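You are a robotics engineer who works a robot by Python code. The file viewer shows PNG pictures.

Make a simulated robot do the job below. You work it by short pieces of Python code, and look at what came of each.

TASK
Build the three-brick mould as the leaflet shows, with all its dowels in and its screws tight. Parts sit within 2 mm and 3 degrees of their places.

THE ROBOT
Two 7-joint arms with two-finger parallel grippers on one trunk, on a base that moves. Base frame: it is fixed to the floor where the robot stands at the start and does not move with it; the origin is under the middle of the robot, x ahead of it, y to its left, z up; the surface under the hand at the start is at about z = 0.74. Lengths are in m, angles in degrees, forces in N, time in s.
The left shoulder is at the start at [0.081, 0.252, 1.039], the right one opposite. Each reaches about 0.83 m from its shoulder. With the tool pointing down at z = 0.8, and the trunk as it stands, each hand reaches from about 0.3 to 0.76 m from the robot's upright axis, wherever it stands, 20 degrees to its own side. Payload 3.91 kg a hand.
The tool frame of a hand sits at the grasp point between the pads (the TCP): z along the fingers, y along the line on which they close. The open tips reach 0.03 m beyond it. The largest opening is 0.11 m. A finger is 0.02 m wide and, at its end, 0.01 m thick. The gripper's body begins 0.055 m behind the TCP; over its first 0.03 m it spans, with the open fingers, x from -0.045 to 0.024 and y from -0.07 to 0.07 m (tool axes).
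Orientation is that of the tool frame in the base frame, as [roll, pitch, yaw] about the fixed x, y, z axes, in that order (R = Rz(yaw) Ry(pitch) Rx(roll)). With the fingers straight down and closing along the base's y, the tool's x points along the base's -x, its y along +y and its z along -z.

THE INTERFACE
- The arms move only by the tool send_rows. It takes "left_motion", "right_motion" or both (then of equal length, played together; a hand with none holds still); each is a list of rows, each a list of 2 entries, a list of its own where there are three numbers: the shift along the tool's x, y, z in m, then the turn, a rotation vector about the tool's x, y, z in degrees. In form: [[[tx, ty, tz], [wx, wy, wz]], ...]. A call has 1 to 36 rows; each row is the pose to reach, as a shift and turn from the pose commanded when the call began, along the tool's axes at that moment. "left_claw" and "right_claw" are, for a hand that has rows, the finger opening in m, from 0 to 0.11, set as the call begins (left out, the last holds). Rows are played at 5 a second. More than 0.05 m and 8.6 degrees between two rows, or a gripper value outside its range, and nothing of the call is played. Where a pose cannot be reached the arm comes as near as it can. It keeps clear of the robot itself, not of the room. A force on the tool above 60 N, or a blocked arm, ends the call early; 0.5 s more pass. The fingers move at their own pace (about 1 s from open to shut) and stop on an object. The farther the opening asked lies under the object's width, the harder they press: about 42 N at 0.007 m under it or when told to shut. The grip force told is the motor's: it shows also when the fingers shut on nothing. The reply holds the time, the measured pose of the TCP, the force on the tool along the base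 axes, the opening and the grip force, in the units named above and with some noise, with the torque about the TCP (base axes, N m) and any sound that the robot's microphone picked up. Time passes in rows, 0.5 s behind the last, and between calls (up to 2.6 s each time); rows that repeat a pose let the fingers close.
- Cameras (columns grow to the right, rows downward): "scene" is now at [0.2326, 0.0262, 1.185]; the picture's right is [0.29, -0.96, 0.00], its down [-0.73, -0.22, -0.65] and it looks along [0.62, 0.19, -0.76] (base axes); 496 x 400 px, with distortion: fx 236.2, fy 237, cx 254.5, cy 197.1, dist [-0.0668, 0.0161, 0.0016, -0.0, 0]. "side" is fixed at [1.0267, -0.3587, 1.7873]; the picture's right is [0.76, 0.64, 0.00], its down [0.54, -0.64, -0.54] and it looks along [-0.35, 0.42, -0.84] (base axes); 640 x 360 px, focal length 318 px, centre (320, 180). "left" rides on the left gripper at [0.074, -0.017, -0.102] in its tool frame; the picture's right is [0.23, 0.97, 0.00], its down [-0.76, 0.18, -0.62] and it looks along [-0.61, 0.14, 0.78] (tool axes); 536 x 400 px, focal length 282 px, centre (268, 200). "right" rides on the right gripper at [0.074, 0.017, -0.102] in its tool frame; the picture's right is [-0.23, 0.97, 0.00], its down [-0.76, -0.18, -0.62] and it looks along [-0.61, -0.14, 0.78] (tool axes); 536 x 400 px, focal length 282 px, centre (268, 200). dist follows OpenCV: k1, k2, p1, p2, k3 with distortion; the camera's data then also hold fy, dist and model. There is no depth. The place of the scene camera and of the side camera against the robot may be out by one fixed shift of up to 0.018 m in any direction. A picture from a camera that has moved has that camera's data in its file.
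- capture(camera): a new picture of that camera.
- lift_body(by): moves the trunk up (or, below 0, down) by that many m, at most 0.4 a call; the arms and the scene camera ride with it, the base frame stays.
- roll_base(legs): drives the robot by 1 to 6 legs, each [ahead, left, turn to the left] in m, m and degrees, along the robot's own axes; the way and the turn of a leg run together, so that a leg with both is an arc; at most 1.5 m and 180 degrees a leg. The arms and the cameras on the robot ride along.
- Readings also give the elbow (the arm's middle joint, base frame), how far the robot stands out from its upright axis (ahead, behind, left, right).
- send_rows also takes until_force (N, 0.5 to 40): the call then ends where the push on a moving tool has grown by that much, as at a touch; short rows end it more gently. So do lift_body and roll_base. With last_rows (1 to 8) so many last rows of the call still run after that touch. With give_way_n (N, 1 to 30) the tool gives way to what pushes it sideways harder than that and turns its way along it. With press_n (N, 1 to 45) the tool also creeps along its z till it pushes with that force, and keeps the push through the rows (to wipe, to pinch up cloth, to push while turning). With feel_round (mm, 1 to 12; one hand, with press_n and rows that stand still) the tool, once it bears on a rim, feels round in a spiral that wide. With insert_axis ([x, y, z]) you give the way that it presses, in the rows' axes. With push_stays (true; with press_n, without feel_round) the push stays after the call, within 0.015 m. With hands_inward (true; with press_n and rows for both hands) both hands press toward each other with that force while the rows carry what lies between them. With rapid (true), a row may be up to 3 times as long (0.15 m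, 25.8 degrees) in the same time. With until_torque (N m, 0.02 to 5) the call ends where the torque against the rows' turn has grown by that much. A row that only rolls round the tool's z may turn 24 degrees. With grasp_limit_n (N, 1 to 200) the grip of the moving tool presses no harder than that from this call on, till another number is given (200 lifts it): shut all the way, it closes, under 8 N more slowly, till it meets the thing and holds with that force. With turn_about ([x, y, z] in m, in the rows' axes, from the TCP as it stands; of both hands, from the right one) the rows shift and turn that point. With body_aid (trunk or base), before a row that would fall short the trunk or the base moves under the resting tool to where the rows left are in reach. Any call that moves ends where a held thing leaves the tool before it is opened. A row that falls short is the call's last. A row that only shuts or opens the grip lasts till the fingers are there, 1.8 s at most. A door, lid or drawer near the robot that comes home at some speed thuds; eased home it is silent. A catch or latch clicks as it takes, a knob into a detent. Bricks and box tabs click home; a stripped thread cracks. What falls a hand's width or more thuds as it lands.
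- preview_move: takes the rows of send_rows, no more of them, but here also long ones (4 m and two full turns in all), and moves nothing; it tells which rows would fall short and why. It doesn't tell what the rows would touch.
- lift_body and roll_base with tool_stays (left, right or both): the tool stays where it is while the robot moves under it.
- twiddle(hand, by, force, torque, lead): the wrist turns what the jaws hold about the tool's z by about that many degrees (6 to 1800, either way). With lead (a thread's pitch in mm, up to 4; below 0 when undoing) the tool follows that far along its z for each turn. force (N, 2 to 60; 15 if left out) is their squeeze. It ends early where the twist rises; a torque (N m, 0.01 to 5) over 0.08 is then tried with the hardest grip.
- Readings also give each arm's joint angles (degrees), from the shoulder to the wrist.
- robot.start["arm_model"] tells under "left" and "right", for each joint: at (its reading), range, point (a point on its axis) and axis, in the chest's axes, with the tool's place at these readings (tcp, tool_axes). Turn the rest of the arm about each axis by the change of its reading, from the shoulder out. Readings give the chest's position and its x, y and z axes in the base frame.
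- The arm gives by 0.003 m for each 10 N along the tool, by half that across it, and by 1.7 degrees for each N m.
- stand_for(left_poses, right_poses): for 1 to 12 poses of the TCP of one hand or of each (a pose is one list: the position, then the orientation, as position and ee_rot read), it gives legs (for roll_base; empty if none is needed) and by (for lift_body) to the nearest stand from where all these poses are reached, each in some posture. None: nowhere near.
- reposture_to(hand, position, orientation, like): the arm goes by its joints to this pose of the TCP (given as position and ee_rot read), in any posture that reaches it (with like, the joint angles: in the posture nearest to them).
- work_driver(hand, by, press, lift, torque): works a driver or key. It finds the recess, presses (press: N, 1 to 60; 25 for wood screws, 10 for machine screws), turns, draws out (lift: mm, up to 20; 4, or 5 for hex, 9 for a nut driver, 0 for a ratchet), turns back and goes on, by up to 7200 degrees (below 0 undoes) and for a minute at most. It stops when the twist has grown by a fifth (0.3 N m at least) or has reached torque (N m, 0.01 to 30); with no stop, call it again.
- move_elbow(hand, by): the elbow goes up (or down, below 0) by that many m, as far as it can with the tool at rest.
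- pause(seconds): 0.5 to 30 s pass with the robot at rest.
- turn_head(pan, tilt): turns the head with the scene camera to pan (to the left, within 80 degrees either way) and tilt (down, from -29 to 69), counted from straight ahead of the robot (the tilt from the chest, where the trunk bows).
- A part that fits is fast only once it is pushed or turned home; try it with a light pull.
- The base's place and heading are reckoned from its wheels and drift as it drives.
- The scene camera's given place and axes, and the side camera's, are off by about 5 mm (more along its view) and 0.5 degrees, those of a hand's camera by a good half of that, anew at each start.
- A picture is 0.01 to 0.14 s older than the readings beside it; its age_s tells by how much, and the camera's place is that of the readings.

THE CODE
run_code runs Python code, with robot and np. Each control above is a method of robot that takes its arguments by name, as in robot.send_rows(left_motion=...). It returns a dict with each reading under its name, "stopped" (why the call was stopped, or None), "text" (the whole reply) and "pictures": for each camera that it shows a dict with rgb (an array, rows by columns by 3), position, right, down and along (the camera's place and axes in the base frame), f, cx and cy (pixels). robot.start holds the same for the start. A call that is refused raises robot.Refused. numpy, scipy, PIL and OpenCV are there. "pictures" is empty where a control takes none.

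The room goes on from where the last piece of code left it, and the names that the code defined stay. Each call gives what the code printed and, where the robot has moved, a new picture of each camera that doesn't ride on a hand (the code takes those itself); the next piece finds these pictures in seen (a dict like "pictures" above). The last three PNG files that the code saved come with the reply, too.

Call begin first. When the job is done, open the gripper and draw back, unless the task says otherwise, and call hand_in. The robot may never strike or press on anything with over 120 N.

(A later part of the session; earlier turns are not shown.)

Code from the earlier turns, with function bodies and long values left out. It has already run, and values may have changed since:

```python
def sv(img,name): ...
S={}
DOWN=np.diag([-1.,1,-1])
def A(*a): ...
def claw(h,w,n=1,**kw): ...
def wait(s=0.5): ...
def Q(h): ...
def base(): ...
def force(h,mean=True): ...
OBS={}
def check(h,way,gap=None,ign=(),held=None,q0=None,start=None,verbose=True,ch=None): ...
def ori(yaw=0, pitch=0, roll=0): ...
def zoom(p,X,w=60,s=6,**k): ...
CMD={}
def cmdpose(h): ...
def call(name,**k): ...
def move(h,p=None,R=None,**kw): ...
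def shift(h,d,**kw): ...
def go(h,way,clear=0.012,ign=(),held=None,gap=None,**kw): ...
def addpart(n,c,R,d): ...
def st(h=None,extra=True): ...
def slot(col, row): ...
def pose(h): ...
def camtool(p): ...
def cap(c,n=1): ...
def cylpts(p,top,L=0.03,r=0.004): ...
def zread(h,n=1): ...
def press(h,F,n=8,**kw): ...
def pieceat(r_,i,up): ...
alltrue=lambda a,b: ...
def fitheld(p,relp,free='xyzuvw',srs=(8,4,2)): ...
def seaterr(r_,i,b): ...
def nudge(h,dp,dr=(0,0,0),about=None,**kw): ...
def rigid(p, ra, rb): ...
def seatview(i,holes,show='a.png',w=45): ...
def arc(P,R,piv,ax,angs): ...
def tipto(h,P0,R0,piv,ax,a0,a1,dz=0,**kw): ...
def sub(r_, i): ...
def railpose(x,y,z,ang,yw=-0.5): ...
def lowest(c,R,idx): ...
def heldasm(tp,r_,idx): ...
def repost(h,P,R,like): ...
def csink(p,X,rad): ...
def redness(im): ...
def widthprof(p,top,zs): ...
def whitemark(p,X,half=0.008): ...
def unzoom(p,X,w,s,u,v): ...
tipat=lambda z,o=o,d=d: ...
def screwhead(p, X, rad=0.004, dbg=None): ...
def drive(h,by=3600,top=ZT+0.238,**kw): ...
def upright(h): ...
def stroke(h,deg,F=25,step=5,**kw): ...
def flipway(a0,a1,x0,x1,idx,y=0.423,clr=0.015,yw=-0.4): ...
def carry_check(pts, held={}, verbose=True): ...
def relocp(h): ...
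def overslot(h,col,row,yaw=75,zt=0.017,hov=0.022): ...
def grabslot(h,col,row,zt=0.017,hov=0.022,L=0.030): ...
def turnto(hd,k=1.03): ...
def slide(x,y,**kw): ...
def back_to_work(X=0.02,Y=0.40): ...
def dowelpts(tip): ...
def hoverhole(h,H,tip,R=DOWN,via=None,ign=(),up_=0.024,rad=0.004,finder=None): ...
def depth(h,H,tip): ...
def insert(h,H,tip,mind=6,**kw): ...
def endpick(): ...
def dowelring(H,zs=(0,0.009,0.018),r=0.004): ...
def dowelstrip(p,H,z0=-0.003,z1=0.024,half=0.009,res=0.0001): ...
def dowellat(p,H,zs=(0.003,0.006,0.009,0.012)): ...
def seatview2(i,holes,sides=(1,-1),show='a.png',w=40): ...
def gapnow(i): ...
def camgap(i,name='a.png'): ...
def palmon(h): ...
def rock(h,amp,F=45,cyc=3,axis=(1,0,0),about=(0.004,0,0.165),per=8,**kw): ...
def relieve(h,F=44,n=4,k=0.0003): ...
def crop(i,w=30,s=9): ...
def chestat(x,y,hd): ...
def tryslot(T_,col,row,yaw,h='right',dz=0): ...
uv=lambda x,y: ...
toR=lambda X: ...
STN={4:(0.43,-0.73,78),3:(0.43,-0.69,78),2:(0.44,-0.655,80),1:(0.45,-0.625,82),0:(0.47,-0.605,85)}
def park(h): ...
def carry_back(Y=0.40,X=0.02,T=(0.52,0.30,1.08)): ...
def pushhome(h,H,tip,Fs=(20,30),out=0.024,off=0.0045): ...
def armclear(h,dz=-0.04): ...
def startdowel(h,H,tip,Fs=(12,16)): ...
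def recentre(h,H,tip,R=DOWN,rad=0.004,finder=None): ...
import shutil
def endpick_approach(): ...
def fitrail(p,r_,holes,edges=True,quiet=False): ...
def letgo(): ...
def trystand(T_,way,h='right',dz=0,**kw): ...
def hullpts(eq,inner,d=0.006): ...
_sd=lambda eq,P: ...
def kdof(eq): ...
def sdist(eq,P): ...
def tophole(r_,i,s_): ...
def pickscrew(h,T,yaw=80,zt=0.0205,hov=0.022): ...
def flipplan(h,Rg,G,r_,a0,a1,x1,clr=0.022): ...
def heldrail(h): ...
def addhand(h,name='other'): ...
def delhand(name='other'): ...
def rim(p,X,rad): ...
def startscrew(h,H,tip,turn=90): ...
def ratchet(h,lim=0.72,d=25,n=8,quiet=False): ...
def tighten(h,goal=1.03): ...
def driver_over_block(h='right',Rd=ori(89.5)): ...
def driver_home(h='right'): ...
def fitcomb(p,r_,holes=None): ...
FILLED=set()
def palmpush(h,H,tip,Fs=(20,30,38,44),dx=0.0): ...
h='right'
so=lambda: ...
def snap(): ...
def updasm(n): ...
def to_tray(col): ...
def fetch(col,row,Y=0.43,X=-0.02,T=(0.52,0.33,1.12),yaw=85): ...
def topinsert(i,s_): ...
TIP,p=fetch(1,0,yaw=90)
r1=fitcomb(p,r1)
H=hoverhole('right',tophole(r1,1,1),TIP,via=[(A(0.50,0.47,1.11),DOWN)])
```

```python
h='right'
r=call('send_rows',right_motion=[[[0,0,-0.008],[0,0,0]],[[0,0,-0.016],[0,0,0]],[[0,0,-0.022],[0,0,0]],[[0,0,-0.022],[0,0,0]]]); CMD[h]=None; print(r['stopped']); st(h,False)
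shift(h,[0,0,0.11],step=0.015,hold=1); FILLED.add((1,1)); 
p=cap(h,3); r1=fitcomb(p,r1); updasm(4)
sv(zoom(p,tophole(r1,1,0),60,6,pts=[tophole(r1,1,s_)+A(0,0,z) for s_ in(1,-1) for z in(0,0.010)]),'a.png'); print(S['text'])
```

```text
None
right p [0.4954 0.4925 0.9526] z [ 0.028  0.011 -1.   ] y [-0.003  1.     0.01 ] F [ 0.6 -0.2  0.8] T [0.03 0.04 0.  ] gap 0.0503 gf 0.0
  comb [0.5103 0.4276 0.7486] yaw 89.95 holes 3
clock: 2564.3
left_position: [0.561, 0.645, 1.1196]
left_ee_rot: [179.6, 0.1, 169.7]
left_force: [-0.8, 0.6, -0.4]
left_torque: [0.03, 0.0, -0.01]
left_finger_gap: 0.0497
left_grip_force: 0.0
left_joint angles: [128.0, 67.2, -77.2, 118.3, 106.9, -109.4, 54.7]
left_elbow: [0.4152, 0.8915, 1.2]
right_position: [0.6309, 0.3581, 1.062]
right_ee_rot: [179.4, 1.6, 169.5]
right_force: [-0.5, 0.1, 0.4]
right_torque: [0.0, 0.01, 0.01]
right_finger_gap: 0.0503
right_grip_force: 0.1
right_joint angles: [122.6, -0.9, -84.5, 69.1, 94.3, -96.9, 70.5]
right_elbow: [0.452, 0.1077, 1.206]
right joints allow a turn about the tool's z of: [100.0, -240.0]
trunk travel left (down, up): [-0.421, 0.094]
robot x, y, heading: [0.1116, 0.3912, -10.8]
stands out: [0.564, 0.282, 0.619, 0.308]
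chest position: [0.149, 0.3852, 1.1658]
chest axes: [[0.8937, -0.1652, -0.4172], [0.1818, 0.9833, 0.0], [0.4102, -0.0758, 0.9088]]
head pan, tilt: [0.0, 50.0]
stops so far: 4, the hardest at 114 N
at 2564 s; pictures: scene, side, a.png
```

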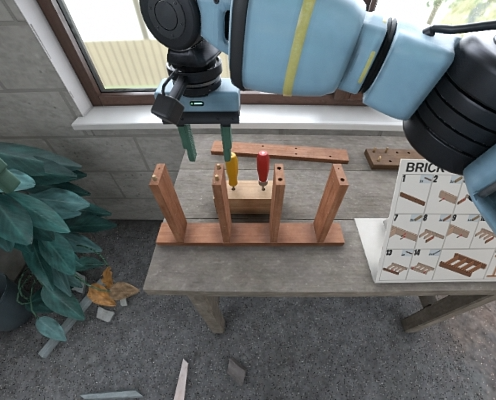

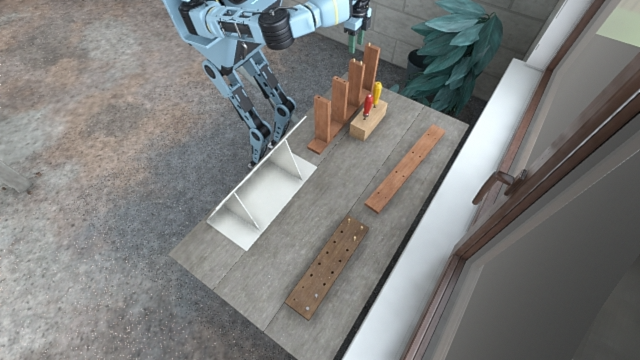

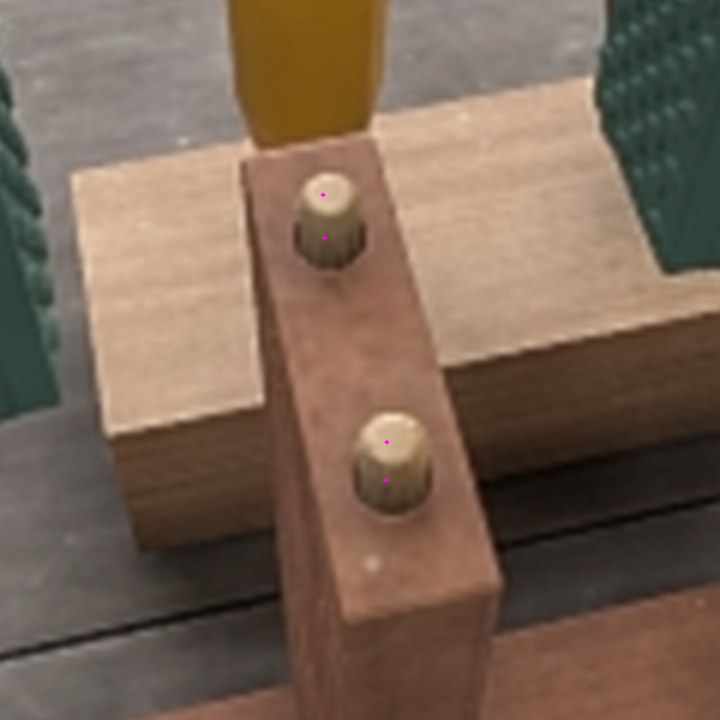

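```python
import inspect
def palmpush2(h,H,tip,dx=0.0,Ft=42.5,Fs=(20,32)):
    press(h,2,4); claw(h,0.05,2); CMD[h]=None; wait(0.5)
    pc,Rc=cmdpose(h); so=lambda:round((pose(h)[0][2]+0.0555-H[2])*1000,1)
    r=move(h,A(pc[0]+dx,pc[1],H[2]-0.0555+0.036),Rc,step=0.008,until_force=4)
    if r['stopped']: st(h); raise RuntimeError('touched early')
    r=move(h,A(pc[0]+dx,pc[1],H[2]-0.0555+0.006),Rc,step=0.0015,until_force=4); print('  touch: stands out',so())
    if not r['stopped']: raise RuntimeError('no touch')
    for F in Fs:
        r=press(h,F,8); print('  push',F,'stands out',so(),'F',force(h).round(1))
        if r['stopped']: raise RuntimeError('push amiss')
        if so()<11: break
    Fn=abs(force(h)[2]); dz=(min(max(so()-10.2,0),5.0)+(Ft-Fn)/3.3)/1000
    if so()<10.7: dz=0
    print('  stroke',round(dz*1000,1))
    rows=[[[0,0,dz*k/5],[0,0,0]] for k in range(1,6)]+[[[0,0,dz],[0,0,0]]]*2+[[[0,0,dz-0.006*k],[0,0,0]] for k in range(1,4)]
    r=call('send_rows',**{h+'_motion':rows}); CMD[h]=None
    if r['stopped']: print('  stopped:',r['stopped']); raise RuntimeError('stroke amiss')
    wait(0.5); pc,Rc=cmdpose(h); print('  off: ',so(),force(h).round(1))
    r=move(h,A(pc[0],pc[1],H[2]-0.0555+0.006),Rc,step=0.001,until_force=3); print('  feel: stands out',so(),force(h).round(1)); CMD[h]=None
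    shift(h,[0,0,0.012],step=0.004); shift(h,[0,0,0.11],step=0.015,hold=1)
    p=cap(h,2); sv(zoom(p,H,50,7,pts=[H,H+A(0,0,0.010)]),'a.png')
TIP,p=fetch(1,1,Y=0.40,yaw=90); r1=fitcomb(p,r1); updasm(4)
sv(p['rgb'],'b.png')
```

```text
carry [(('right', 'leaflet'), 0.066), (('left', 'leaflet'), 0.067), (('left', 'piece'), 0.101), (('left', 'p1'), 0.101)]
  coarse z 31.3 ang 0.75 [-0.  7. -0.]
  loc right n 299 inl 279 med 0.06 d [ 0.    1.71 -1.6  -0.06  0.04 -0.39]
  drift [0.8 4.1 0.4]
  coarse z 35.2 ang -0.75 [-0.  1. -0.]
  loc right n 330 inl 328 med 0.04 d [ 0.08 -0.78  0.52  0.14  0.02  0.06]
  drift [-6.8  4.2 -0.7]
  coarse z 33.6 ang 0.00 [-0. -1. -0.]
  loc right n 331 inl 328 med 0.05 d [ 0.38 -0.79 -0.81  0.08 -0.   -0.01]
  drift [ 0.3 -1.8 -0. ]
base [ 0.4436 -0.7005 95.953 ]
  !! right off its aim by [1.7 1.8 3.4] 0.3 F [ 0.3 -0.  -0.3]
  servo err [ 0.7 -1.5  2.5] [-0.19 -0.01 -0.07] 84
  servo err [-0.4 -0.6  0.2] [-0.18  0.   -0.1 ] 85
  top in tool [ 0.3 -0.3 16.8] n 69
right p [ 0.8479 -0.0705  0.7998] z [ 0.     0.002 -1.   ] y [-1.     0.001  0.   ] F [0.2 0.1 0.3] T [0.   0.   0.05] gap 0.0061 gf 42.2
right p [ 0.8495 -0.0699  0.8168] z [ 0.     0.002 -1.   ] y [-1.     0.001  0.   ] F [-0.5 -0.7  0.5] T [ 0.03 -0.02 -0.01] gap 0.0061 gf 42.4
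right p [ 0.8493 -0.0708  0.8784] z [ 0.     0.002 -1.   ] y [-1.     0.001  0.   ] F [ 0.  -0.1  0.5] T [ 0.06 -0.02  0.01] gap 0.0061 gf 42.0
tip [0.0003 0.     0.0468]
  carry [(('right', 'leaflet'), 0.067), (('left', 'leaflet'), 0.068), (('left', 'piece'), 0.101), (('left', 'p1'), 0.101)]
  coarse z 32.4 ang 1.50 [-11.  11.  -0.]
  loc right n 321 inl 300 med 0.06 d [ 0.74  0.24 -1.41 -0.06 -0.06  0.16]
  drift [-10.1  -7.2   1.7]
base [-0.0171  0.4008 -0.5144]
  !! right off its aim by [1.9 3.5 0.2] 0.3 F [-0.5  0.2 -0.6]
  coarse z 21.2 ang 0.75 [ 2.  1. -0.]
  loc right n 211 inl 191 med 0.08 d [-0.49  1.52  0.02 -0.12 -0.07 -0.38]
  drift [ 1.1 -1.9  0.4]
  comb [0.5117 0.4265 0.7486] yaw 89.95 holes 4
at 2627 s; pictures: scene, side, a.png, pick.png, b.png
```

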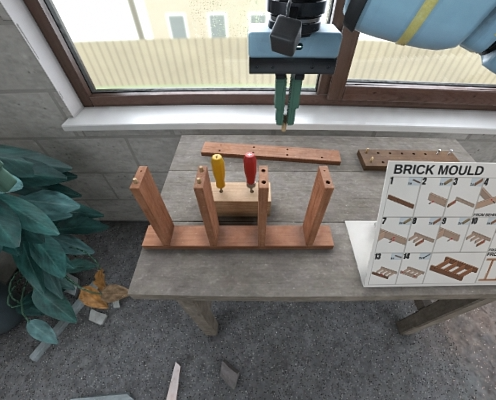

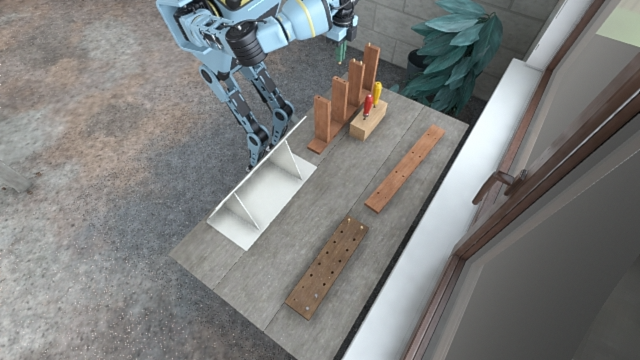

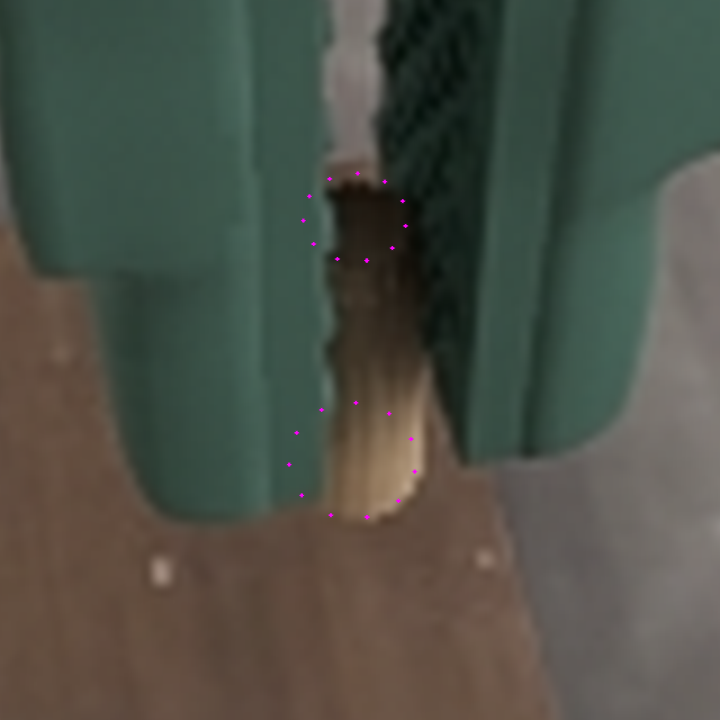

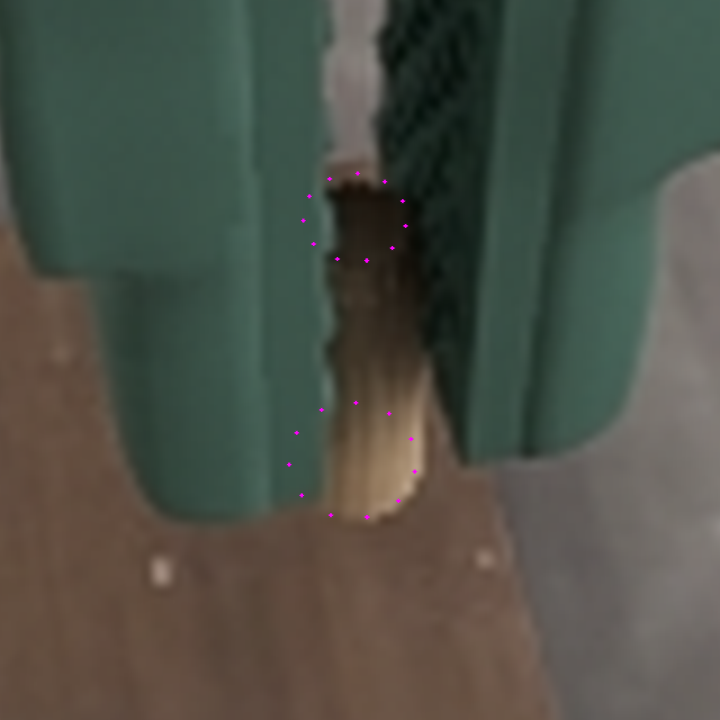

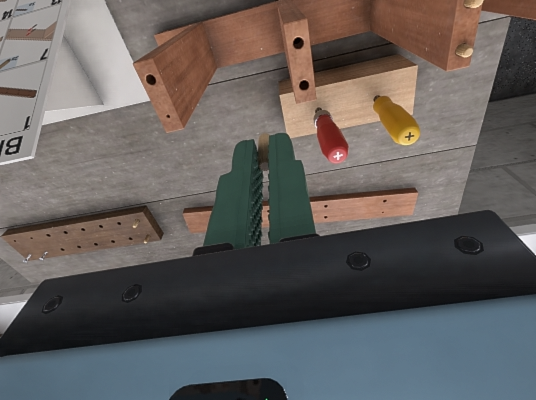

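```python
H=hoverhole('right',tophole(r1,2,1),TIP); shutil.copy('a.png','hover.png'); print(H, tophole(r1,2,1))
```

```text
hole [0.4956 0.365  0.9776] d 8.3 q 0.86 hole-tip [  1.    1.3 -24.6] tilt [ 0.2  -0.08 -0.14]
  hole [0.4947 0.3641 0.9776] d 8.2 q 0.86 hole-tip [  0.7   0.1 -21.7] tilt [ 0.19 -0.15 -0.07]
  e [0.89 0.71]
  hole [0.4962 0.3649 0.9776] d 8.2 q 0.86 hole-tip [ -0.2   0.2 -21.6] tilt [ 0.17  0.02 -0.12]
  hole [0.4959 0.364  0.9776] d 8.3 q 0.85 hole-tip [  0.2  -0.1 -20.2] tilt [ 0.18 -0.14 -0.09]
  hole [0.4956 0.3658 0.9776] d 8.3 q 0.86 hole-tip [ -0.3   0.3 -21.1] tilt [ 0.24 -0.06 -0.08]
  e [-0.09  0.13]
[0.4956 0.3658 0.9776] [0.4956 0.365  0.9776]
at 2631 s; pictures: scene, side, a.png, hover.png
```

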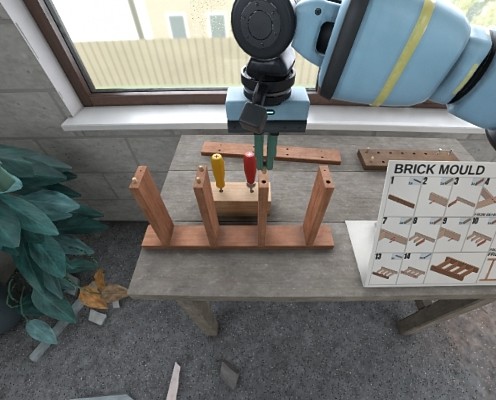

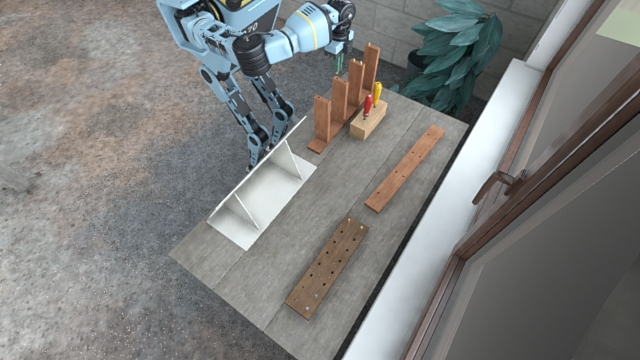

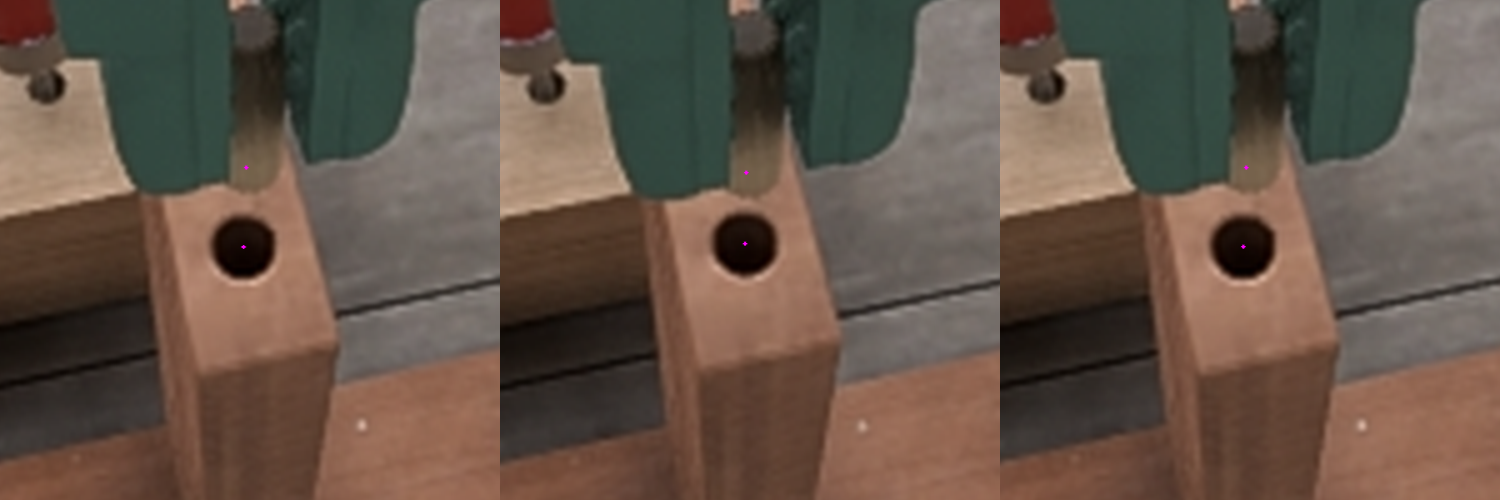

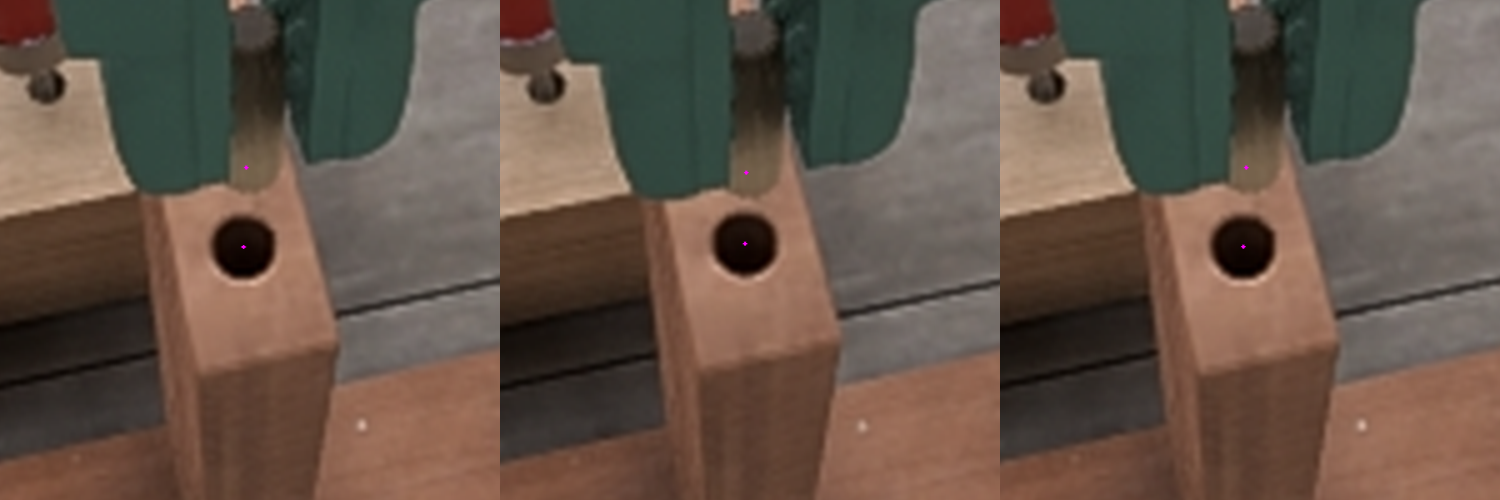

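```python
startdowel('right',H,TIP); assert depth('right',H,TIP)>6
palmpush2('right',H,TIP)
```

```text
stopped: stopped in row 9 (right hand): the force on the tool changed by as much as was asked
  touch depth 5.3 F [ 0.4 -0.3 -2.1]
  press 12 depth 13.4 F [-0.9  0.1  8.4] gap 0.0061
  stopped: stopped in row 12 (right hand): the force on the tool changed by as much as was asked
  touch: stands out 22.8
  push 20 stands out 18.5 F [-0.7 -0.7 15.7]
  push 32 stands out 14.7 F [-0.3 -1.7 28.5]
  stroke 8.8
  off:  10.9 [-0.4 -0.7  5.1]
  stopped: stopped in row 3 (right hand): the force on the tool changed by as much as was asked
  feel: stands out 12.5 [-0.3  0.4 -0.1]
at 2655 s; pictures: scene, side, a.png
```

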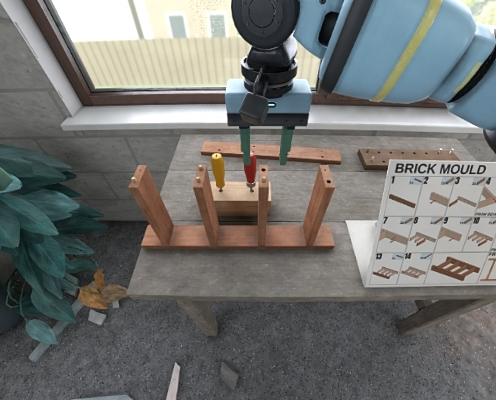

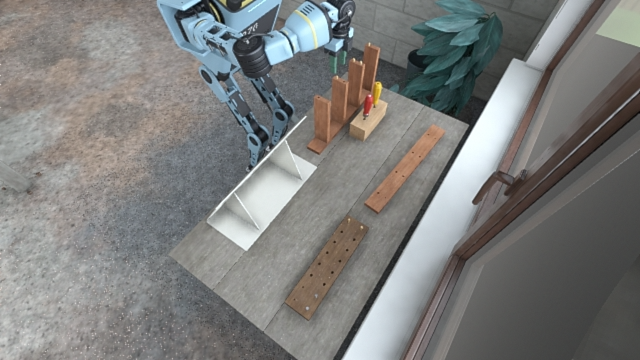

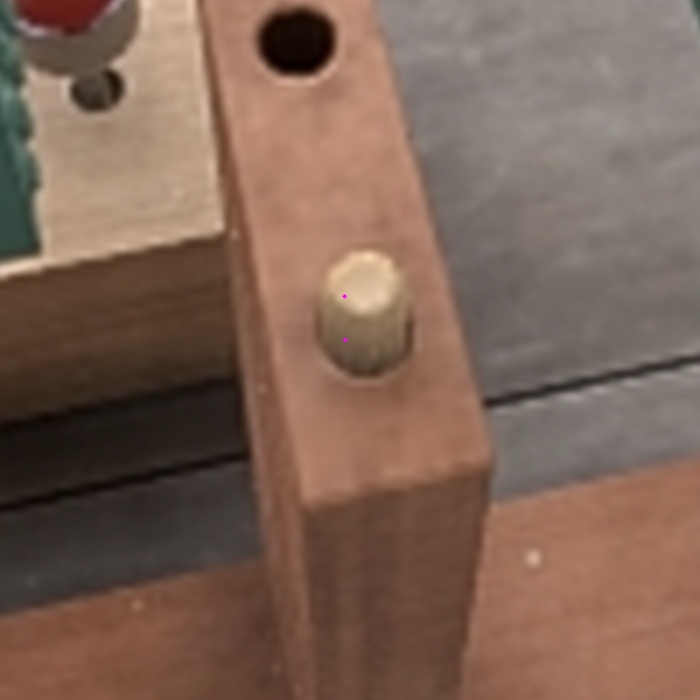

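```python
FILLED.add((2,1)); updasm(4)
to_tray(0)
```

```text
  carry [(('right', 'leaflet'), 0.066), (('left', 'leaflet'), 0.068), (('right', 'p2'), 0.1), (('left', 'piece'), 0.102)]
  coarse z 31.7 ang 0.75 [ 7.  9. -0.]
  loc right n 322 inl 305 med 0.06 d [-0.63  1.06 -1.27  0.02 -0.05 -0.36]
  drift [7.1 5.1 0.4]
  coarse z 34.2 ang -0.75 [-0. -4. -0.]
  loc right n 325 inl 319 med 0.04 d [-0.57  0.04 -0.66  0.03 -0.05  0.16]
  drift [-6.5 -0.5 -0.6]
  coarse z 33.4 ang 0.00 [ 2.  1. -0.]
  loc right n 323 inl 320 med 0.05 d [-1.33 -0.54  0.28  0.08 -0.09 -0.15]
  drift [-0.7  1.1 -0.1]
base [  0.4493  -0.6984 105.7327]
at 2681 s; pictures: scene, side
```

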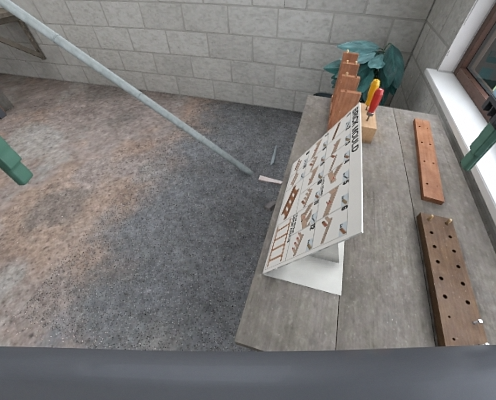

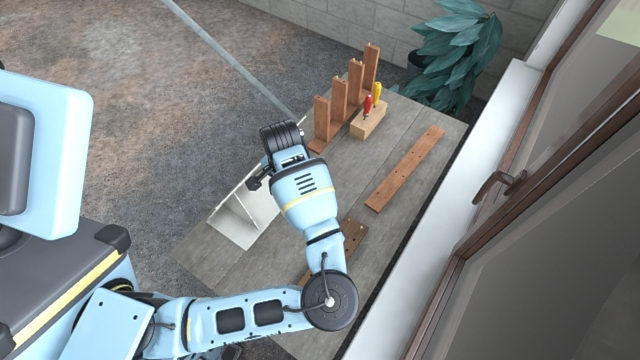

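```python
for row in (0,1):
    for yaw in (90,100):
        P=slot(0,row)+A(0,0,0.017)
        print(row,yaw,check('right',[(A(P[0]-0.02,P[1]-0.02,0.98),ori(yaw)),(P+A(0,0,0.05),ori(yaw)),(P,ori(yaw))],gap=0.024,ign=('tray',)))
print(slot(0,0),slot(0,1),slot(1,1)); print({k:v for k,v in OBS.items()})
```

```text
0.03090000000000015), 0, array([ 96.1113,  53.9624, -91.899 ,  56.5901,  90.2113, -70.4199,   8.5482]))
  check right ikfail 0 q [ 95.  56. -92.  51.  93. -70.  10.] [('table/fing', 0.031), ('window/arm', 0.054), ('sill/body', 0.058), ('sill/arm', 0.078)]
1 90 (np.float64(0.03090000000000015), 0, array([ 95.4582,  55.8683, -91.7149,  50.8661,  92.8112, -70.0797,  10.4418]))
  check right ikfail 0 q [ 95.  56. -92.  51.  93. -70.   0.] [('table/fing', 0.031), ('window/arm', 0.054), ('sill/body', 0.055), ('sill/arm', 0.078)]
1 100 (np.float64(0.03090000000000015), 0, array([ 95.4036,  55.8684, -91.6021,  50.8625,  92.7452, -70.1131,   0.4406]))
[ 0.7996 -0.0228  0.7835] [ 0.8496 -0.0234  0.7835] [ 0.8491 -0.0684  0.7835]
{'table': array([[-0.    , -0.    , -1.    ,  0.68  ],
       [-0.    , -0.    , -1.    ,  0.68  ],
       [ 0.    , -1.    ,  0.    , -0.46  ],
       [ 0.    , -1.    ,  0.    , -0.46  ],
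       [ 1.    , -0.    , -0.    , -0.99  ],
       [ 1.    , -0.    , -0.    , -0.99  ],
       [-1.    , -0.    , -0.    ,  0.357 ],
       [-1.    , -0.    , -0.    ,  0.357 ],
       [ 0.    ,  1.    , -0.    , -0.683 ],
       [ 0.    ,  1.    , -0.    , -0.683 ],
       [-0.    , -0.    ,  1.    , -0.7396],
       [-0.    , -0.    ,  1.    , -0.7396]]), 'leaflet': array([[-0.    , -0.    , -1.    ,  0.74  ],
       [-0.    , -0.    , -1.    ,  0.74  ],
       [ 0.    , -1.    , -0.    , -0.305 ],
       [ 0.    , -1.    , -0.    , -0.305 ],
       [ 0.9891,  0.    ,  0.1473, -0.6748],
       [ 0.9891,  0.    ,  0.1473, -0.6748],
       [-0.9057, -0.    ,  0.4239,  0.0214],
       [-0.9057, -0.    ,  0.4239,  0.0214],
       [ 0.    ,  1.    ,  0.    , -0.128 ],
       [ 0.    ,  1.    ,  0.    , -0.128 ],
       [-0.    , -0.    ,  1.    , -1.022 ],
       [-0.    , -0.    ,  1.    , -1.022 ]]), 'block': array([[-0.   , -0.   , -1.   ,  0.74 ],
       [-0.   , -0.   , -1.   ,  0.74 ],
       [ 0.   , -1.   ,  0.   ,  0.334],
       [ 0.   , -1.   ,  0.   ,  0.334],
       [ 1.   , -0.   , -0.   , -0.662],
       [ 1.   , -0.   , -0.   , -0.662],
       [-1.   , -0.   , -0.   ,  0.586],
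       [-1.   , -0.   , -0.   ,  0.586],
       [ 0.   ,  1.   , -0.   , -0.537],
       [ 0.   ,  1.   , -0.   , -0.537],
       [-0.   , -0.   ,  1.   , -0.817],
       [-0.   , -0.   ,  1.   , -0.817]]), 'drivers': array([[-0.   , -0.   , -1.   ,  0.74 ],
       [-0.   , -0.   , -1.   ,  0.74 ],
       [ 0.   , -1.   ,  0.   ,  0.372],
       [ 0.   , -1.   ,  0.   ,  0.372],
       [ 1.   , -0.   , -0.   , -0.638],
       [ 1.   , -0.   , -0.   , -0.638],
       [-1.   , -0.   , -0.   ,  0.602],
       [-1.   , -0.   , -0.   ,  0.602],
       [ 0.   ,  1.   , -0.   , -0.492],
       [ 0.   ,  1.   , -0.   , -0.492],
       [-0.   , -0.   ,  1.   , -0.94 ],
       [-0.   , -0.   ,  1.   , -0.94 ]]), 'sill': array([[-0.  , -0.  , -1.  ,  0.  ],
       [-0.  , -0.  , -1.  ,  0.  ],
       [ 0.  , -1.  ,  0.  , -1.  ],
       [ 0.  , -1.  ,  0.  , -1.  ],
       [ 1.  , -0.  , -0.  , -1.3 ],
       [ 1.  , -0.  , -0.  , -1.3 ],
       [-1.  , -0.  , -0.  ,  0.98],
       [-1.  , -0.  , -0.  ,  0.98],
       [ 0.  ,  1.  , -0.  , -1.2 ],
       [ 0.  ,  1.  , -0.  , -1.2 ],
       [-0.  , -0.  ,  1.  , -0.83],
       [-0.  , -0.  ,  1.  , -0.83]]), 'window': array([[-0.  , -0.  , -1.  ,  0.  ],
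       [-0.  , -0.  , -1.  ,  0.  ],
       [ 0.  , -1.  ,  0.  , -2.  ],
       [ 0.  , -1.  ,  0.  , -2.  ],
       [ 1.  , -0.  , -0.  , -1.3 ],
       [ 1.  , -0.  , -0.  , -1.3 ],
       [-1.  , -0.  , -0.  ,  1.05],
       [-1.  , -0.  , -0.  ,  1.05],
       [ 0.  ,  1.  , -0.  , -1.2 ],
       [ 0.  ,  1.  , -0.  , -1.2 ],
       [-0.  , -0.  ,  1.  , -2.  ],
       [-0.  , -0.  ,  1.  , -2.  ]]), 'plant': array([[-0.  , -0.  , -1.  ,  0.  ],
       [-0.  , -0.  , -1.  ,  0.  ],
       [ 0.  , -1.  ,  0.  ,  1.08],
       [ 0.  , -1.  ,  0.  ,  1.08],
       [ 1.  , -0.  , -0.  , -1.05],
       [ 1.  , -0.  , -0.  , -1.05],
       [-1.  , -0.  , -0.  ,  0.42],
       [-1.  , -0.  , -0.  ,  0.42],
       [ 0.  ,  1.  , -0.  , -1.6 ],
       [ 0.  ,  1.  , -0.  , -1.6 ],
       [-0.  , -0.  ,  1.  , -0.85],
       [-0.  , -0.  ,  1.  , -0.85]]), 'r2': array([[-0.    , -0.    , -1.    ,  0.7396],
       [-0.    , -0.    , -1.    ,  0.7396],
       [ 0.9945, -0.1048, -0.    , -0.8568],
       [ 0.9945, -0.1048, -0.    , -0.8568],
       [-0.1048, -0.9945,  0.    ,  0.1618],
       [-0.1048, -0.9945,  0.    ,  0.1618],
       [ 0.1048,  0.9945,  0.    , -0.6628],
       [ 0.1048,  0.9945,  0.    , -0.6628],
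       [-0.9945,  0.1048, -0.    ,  0.7948],
       [-0.9945,  0.1048, -0.    ,  0.7948],
       [-0.    ,  0.    ,  1.    , -0.7576],
       [-0.    ,  0.    ,  1.    , -0.7576]]), 'tray': array([[-0.   , -0.   , -1.   ,  0.74 ],
       [-0.   , -0.   , -1.   ,  0.74 ],
       [ 0.   , -1.   ,  0.   , -0.363],
       [ 0.   , -1.   ,  0.   , -0.363],
       [ 1.   , -0.   , -0.   , -0.87 ],
       [ 1.   , -0.   , -0.   , -0.87 ],
       [-1.   , -0.   , -0.   ,  0.776],
       [-1.   , -0.   , -0.   ,  0.776],
       [ 0.   ,  1.   , -0.   , -0.   ],
       [ 0.   ,  1.   , -0.   , -0.   ],
       [-0.   , -0.   ,  1.   , -0.785],
       [-0.   , -0.   ,  1.   , -0.785]]), 'r1': array([[-0.    , -0.    , -1.    ,  0.7396],
       [-0.    , -0.    , -1.    ,  0.7396],
       [ 1.    , -0.0008, -0.    , -0.5423],
       [ 1.    , -0.0008, -0.    , -0.5423],
       [-0.0008, -1.    ,  0.    ,  0.1764],
       [-0.0008, -1.    ,  0.    ,  0.1764],
       [ 0.0008,  1.    ,  0.    , -0.6774],
       [ 0.0008,  1.    ,  0.    , -0.6774],
       [-1.    ,  0.0008, -0.    ,  0.4803],
       [-1.    ,  0.0008, -0.    ,  0.4803],
       [-0.    ,  0.    ,  1.    , -0.7576],
       [-0.    ,  0.    ,  1.    , -0.7576]]), 'piece': array([[-0.0008, -1.    ,  0.    ,  0.6026],
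       [-0.0008, -1.    ,  0.    ,  0.6026],
       [-0.    , -0.    ,  1.    , -0.9886],
       [-0.    , -0.    ,  1.    , -0.9886],
       [-1.    ,  0.0008, -0.    ,  0.4803],
       [-1.    ,  0.0008, -0.    ,  0.4803],
       [ 1.    , -0.0008,  0.    , -0.5423],
       [ 1.    , -0.0008,  0.    , -0.5423],
       [ 0.0008,  1.    , -0.    , -0.6206],
       [ 0.0008,  1.    , -0.    , -0.6206],
       [ 0.    , -0.    , -1.    ,  0.7576],
       [ 0.    , -0.    , -1.    ,  0.7576]]), 'p1': array([[ 1.    , -0.0008,  0.    , -0.5423],
       [ 1.    , -0.0008,  0.    , -0.5423],
       [-0.    , -0.    ,  1.    , -0.9886],
       [-0.    , -0.    ,  1.    , -0.9886],
       [ 0.0008,  1.    , -0.    , -0.4975],
       [ 0.0008,  1.    , -0.    , -0.4975],
       [-0.0008, -1.    ,  0.    ,  0.4795],
       [-0.0008, -1.    ,  0.    ,  0.4795],
       [-1.    ,  0.0008, -0.    ,  0.4803],
       [-1.    ,  0.0008, -0.    ,  0.4803],
       [-0.    ,  0.    , -1.    ,  0.7576],
       [-0.    ,  0.    , -1.    ,  0.7576]]), 'p2': array([[-0.0008, -1.    ,  0.    ,  0.3564],
       [-0.0008, -1.    ,  0.    ,  0.3564],
       [-0.    , -0.    ,  1.    , -0.9886],
       [-0.    , -0.    ,  1.    , -0.9886],
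       [-1.    ,  0.0008, -0.    ,  0.4803],
       [-1.    ,  0.0008, -0.    ,  0.4803],
       [ 1.    , -0.0008,  0.    , -0.5423],
       [ 1.    , -0.0008,  0.    , -0.5423],
       [ 0.0008,  1.    , -0.    , -0.3744],
       [ 0.0008,  1.    , -0.    , -0.3744],
       [ 0.    , -0.    , -1.    ,  0.7576],
       [ 0.    , -0.    , -1.    ,  0.7576]]), 'p3': array([[ 0.    ,  0.    ,  1.    , -0.9776],
       [ 0.    ,  0.    ,  1.    , -0.9776],
       [-0.0008, -1.    ,  0.    ,  0.2333],
       [-0.0008, -1.    ,  0.    ,  0.2333],
       [-1.    ,  0.0008, -0.    ,  0.4803],
       [-1.    ,  0.0008, -0.    ,  0.4803],
       [ 1.    , -0.0008,  0.    , -0.5423],
       [ 1.    , -0.0008,  0.    , -0.5423],
       [ 0.0008,  1.    , -0.    , -0.2513],
       [ 0.0008,  1.    , -0.    , -0.2513],
       [ 0.    , -0.    , -1.    ,  0.7576],
       [ 0.    , -0.    , -1.    ,  0.7576]])}
at 2681 s; pictures: none, as the robot has not moved
```

```python
overslot('right',0,1,yaw=90); shutil.copy('a.png','over.png')
```

```text
servo err [-1.6 -0.8 -0.1] [-0.1   0.08  0.1 ] 86
  servo err [-0.4 -0.4 -0.3] [-0.12  0.08  0.07] 86
at 2685 s; pictures: scene, side, a.png, over.png
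```

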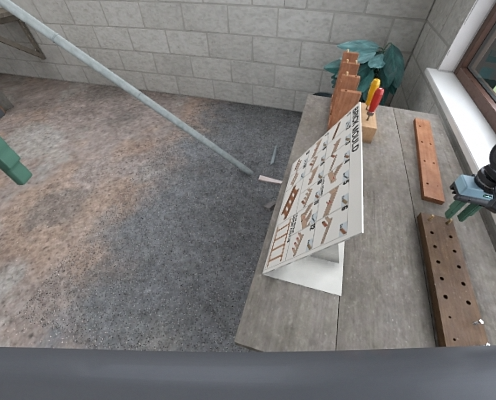

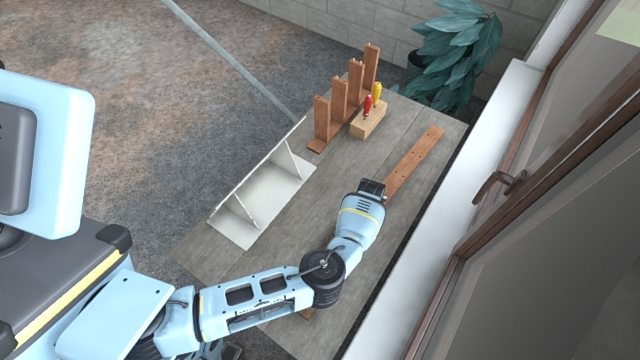

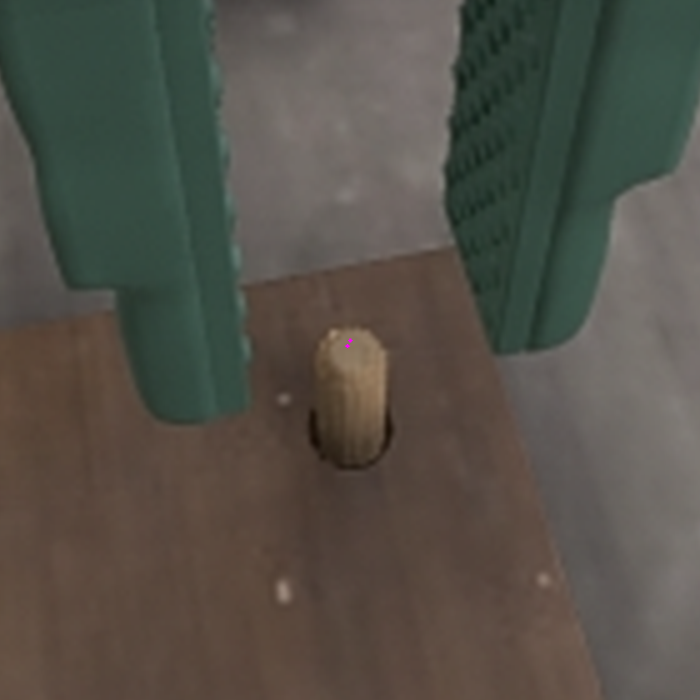

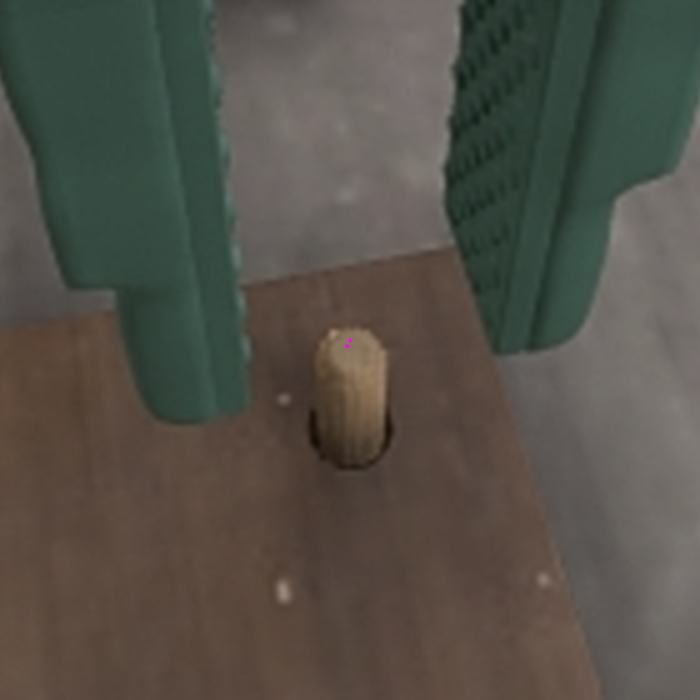

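```python
tip=grabslot('right',0,1); print(tip); shutil.copy('a.png','pick.png')
assert 0.005<S['right_finger_gap']<0.008
TIP=tip+A(0.0003,0,0); p=carry_back(Y=0.40,X=-0.02,T=(0.52,0.33,1.12)); r1=fitcomb(p,r1); updasm(4)
H=hoverhole('right',tophole(r1,2,-1),TIP); print(H,tophole(r1,2,-1))
```

```text
top in tool [-0.   0.1 17.9] n 68
right p [ 0.8493 -0.0223  0.8018] z [-0.  0. -1.] y [-1.     0.001  0.   ] F [-0.  -0.2  0.1] T [ 0.   -0.01  0.  ] gap 0.0059 gf 42.1
right p [ 0.8498 -0.024   0.8194] z [ 0.002 -0.    -1.   ] y [-1.     0.001 -0.002] F [-0.8 -0.2  0.6] T [ 0.02  0.01 -0.04] gap 0.0059 gf 42.3
right p [ 0.8491 -0.0241  0.8793] z [-0.  0. -1.] y [-1.     0.001  0.   ] F [ 0.4 -0.3 -0.2] T [-0.02 -0.01  0.  ] gap 0.0059 gf 42.5
[-0.      0.      0.0479]
  carry [(('left', 'leaflet'), 0.068), (('right', 'leaflet'), 0.069), (('left', 'p1'), 0.102), (('left', 'p2'), 0.102)]
  coarse z 32.6 ang 0.75 [-4.  7. -0.]
  loc right n 321 inl 317 med 0.05 d [ 0.97  0.55 -1.84 -0.09  0.02  0.16]
  drift [-3.  -2.6  0.9]
base [-0.0231  0.4093 -0.2569]
  coarse z 20.7 ang 0.75 [-1. -2. -0.]
  loc right n 214 inl 199 med 0.08 d [ 1.01  0.61 -0.29 -0.12  0.03 -0.34]
  drift [-0.5 -6.2  0.4]
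  comb [0.511  0.4265 0.7486] yaw 89.91 holes 3
  hole [0.5259 0.3634 0.9776] d 8.2 q 0.87 hole-tip [ -1.   -2.3 -24.3] tilt [-0.06 -0.09 -0.24]
  hole [0.5258 0.3643 0.9776] d 8.3 q 0.86 hole-tip [ -0.7  -2.4 -23. ] tilt [-0.03  0.09 -0.29]
  e [-0.84 -2.37]
  hole [0.527  0.3644 0.9776] d 8.2 q 0.86 hole-tip [ -1.    0.4 -21.9] tilt [-0.16  0.04 -0.32]
  hole [0.5269 0.3643 0.9776] d 8.3 q 0.86 hole-tip [ -0.8   0.3 -20.3] tilt [-0.05 -0.   -0.2 ]
  hole [0.5261 0.3639 0.9776] d 8.2 q 0.86 hole-tip [ -1.    0.4 -21.7] tilt [-0.07  0.06 -0.19]
  e [-0.96  0.36]
  hole [0.5271 0.3641 0.9776] d 8.4 q 0.87 hole-tip [  0.8   0.  -23.5] tilt [-0.1   0.06 -0.29]
  hole [0.5271 0.3647 0.9776] d 8.2 q 0.86 hole-tip [ -0.   -0.8 -19.8] tilt [-0.06  0.1  -0.2 ]
  hole [0.5257 0.3649 0.9776] d 8.2 q 0.86 hole-tip [  0.2   0.2 -21.4] tilt [-0.16 -0.03 -0.3 ]
  e [ 0.35 -0.17]
[0.5257 0.3649 0.9776] [0.5269 0.3649 0.9776]
at 2723 s; pictures: scene, side, pick.png, a.png
```

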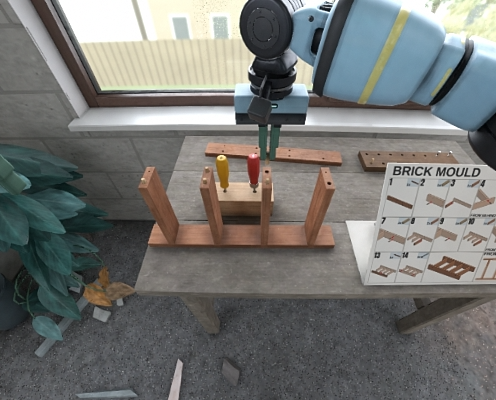

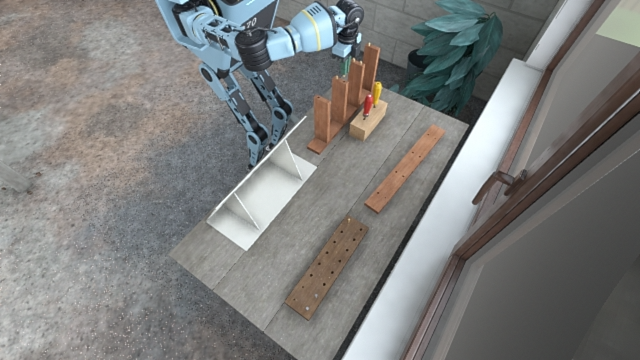

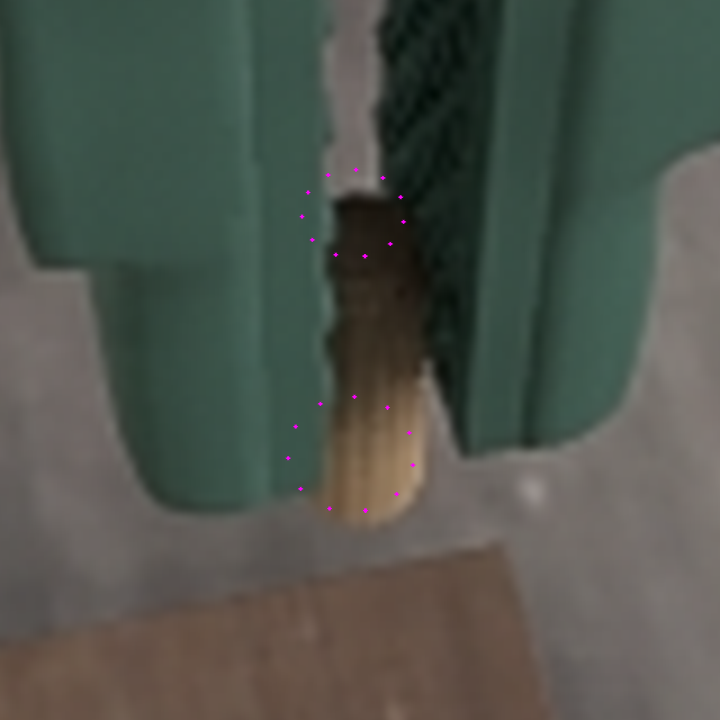

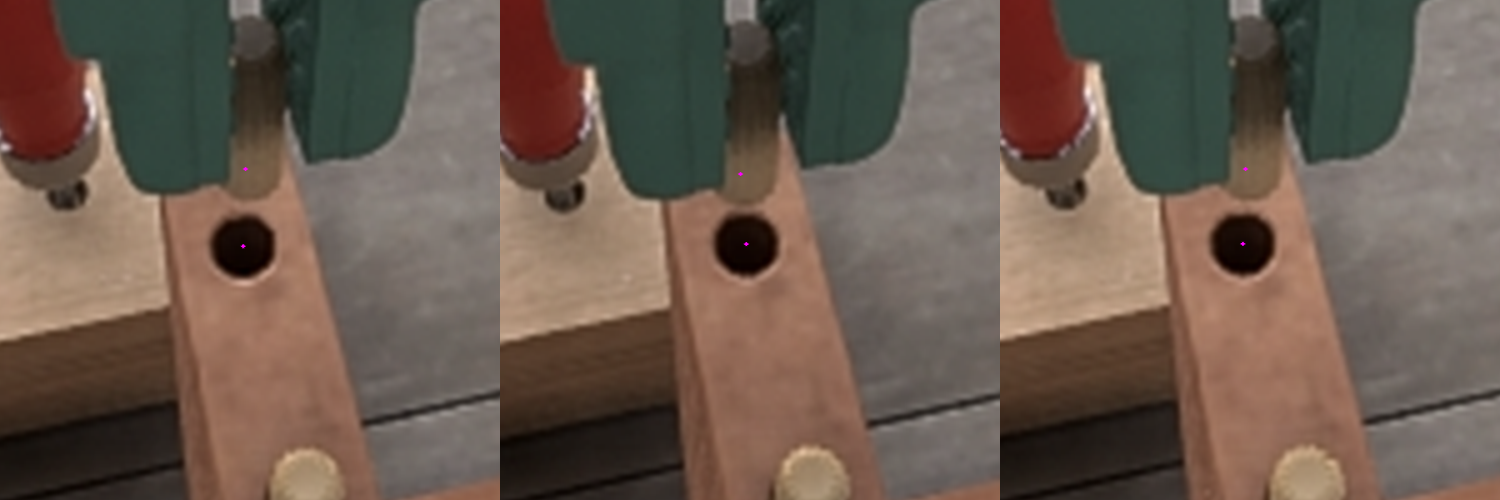

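```python
TIP=TIP+A(0.0006,0,0); nudge('right',A(0.0006,0,0),hold=1)
startdowel('right',H,TIP); assert depth('right',H,TIP)>6
palmpush2('right',H,TIP,dx=0.004,Ft=44)
```

```text
stopped: stopped in row 9 (right hand): the force on the tool changed by as much as was asked
  touch depth 5.6 F [ 0.5  1.  -0.3]
  press 12 depth 10.3 F [-0.1  1.   8.3] gap 0.0059
  stopped: stopped in row 11 (right hand): the force on the tool changed by as much as was asked
  touch: stands out 21.7
  push 20 stands out 19.8 F [-0.1 -0.7 15.9]
  push 32 stands out 15.0 F [ 1.  -1.6 28.1]
  stroke 9.6
  off:  10.0 [0.4 1.6 5.8]
  stopped: stopped in row 3 (right hand): the force on the tool changed by as much as was asked
  feel: stands out 10.2 [ 0.   0.4 -0.1]
at 2748 s; pictures: scene, side, a.png
```

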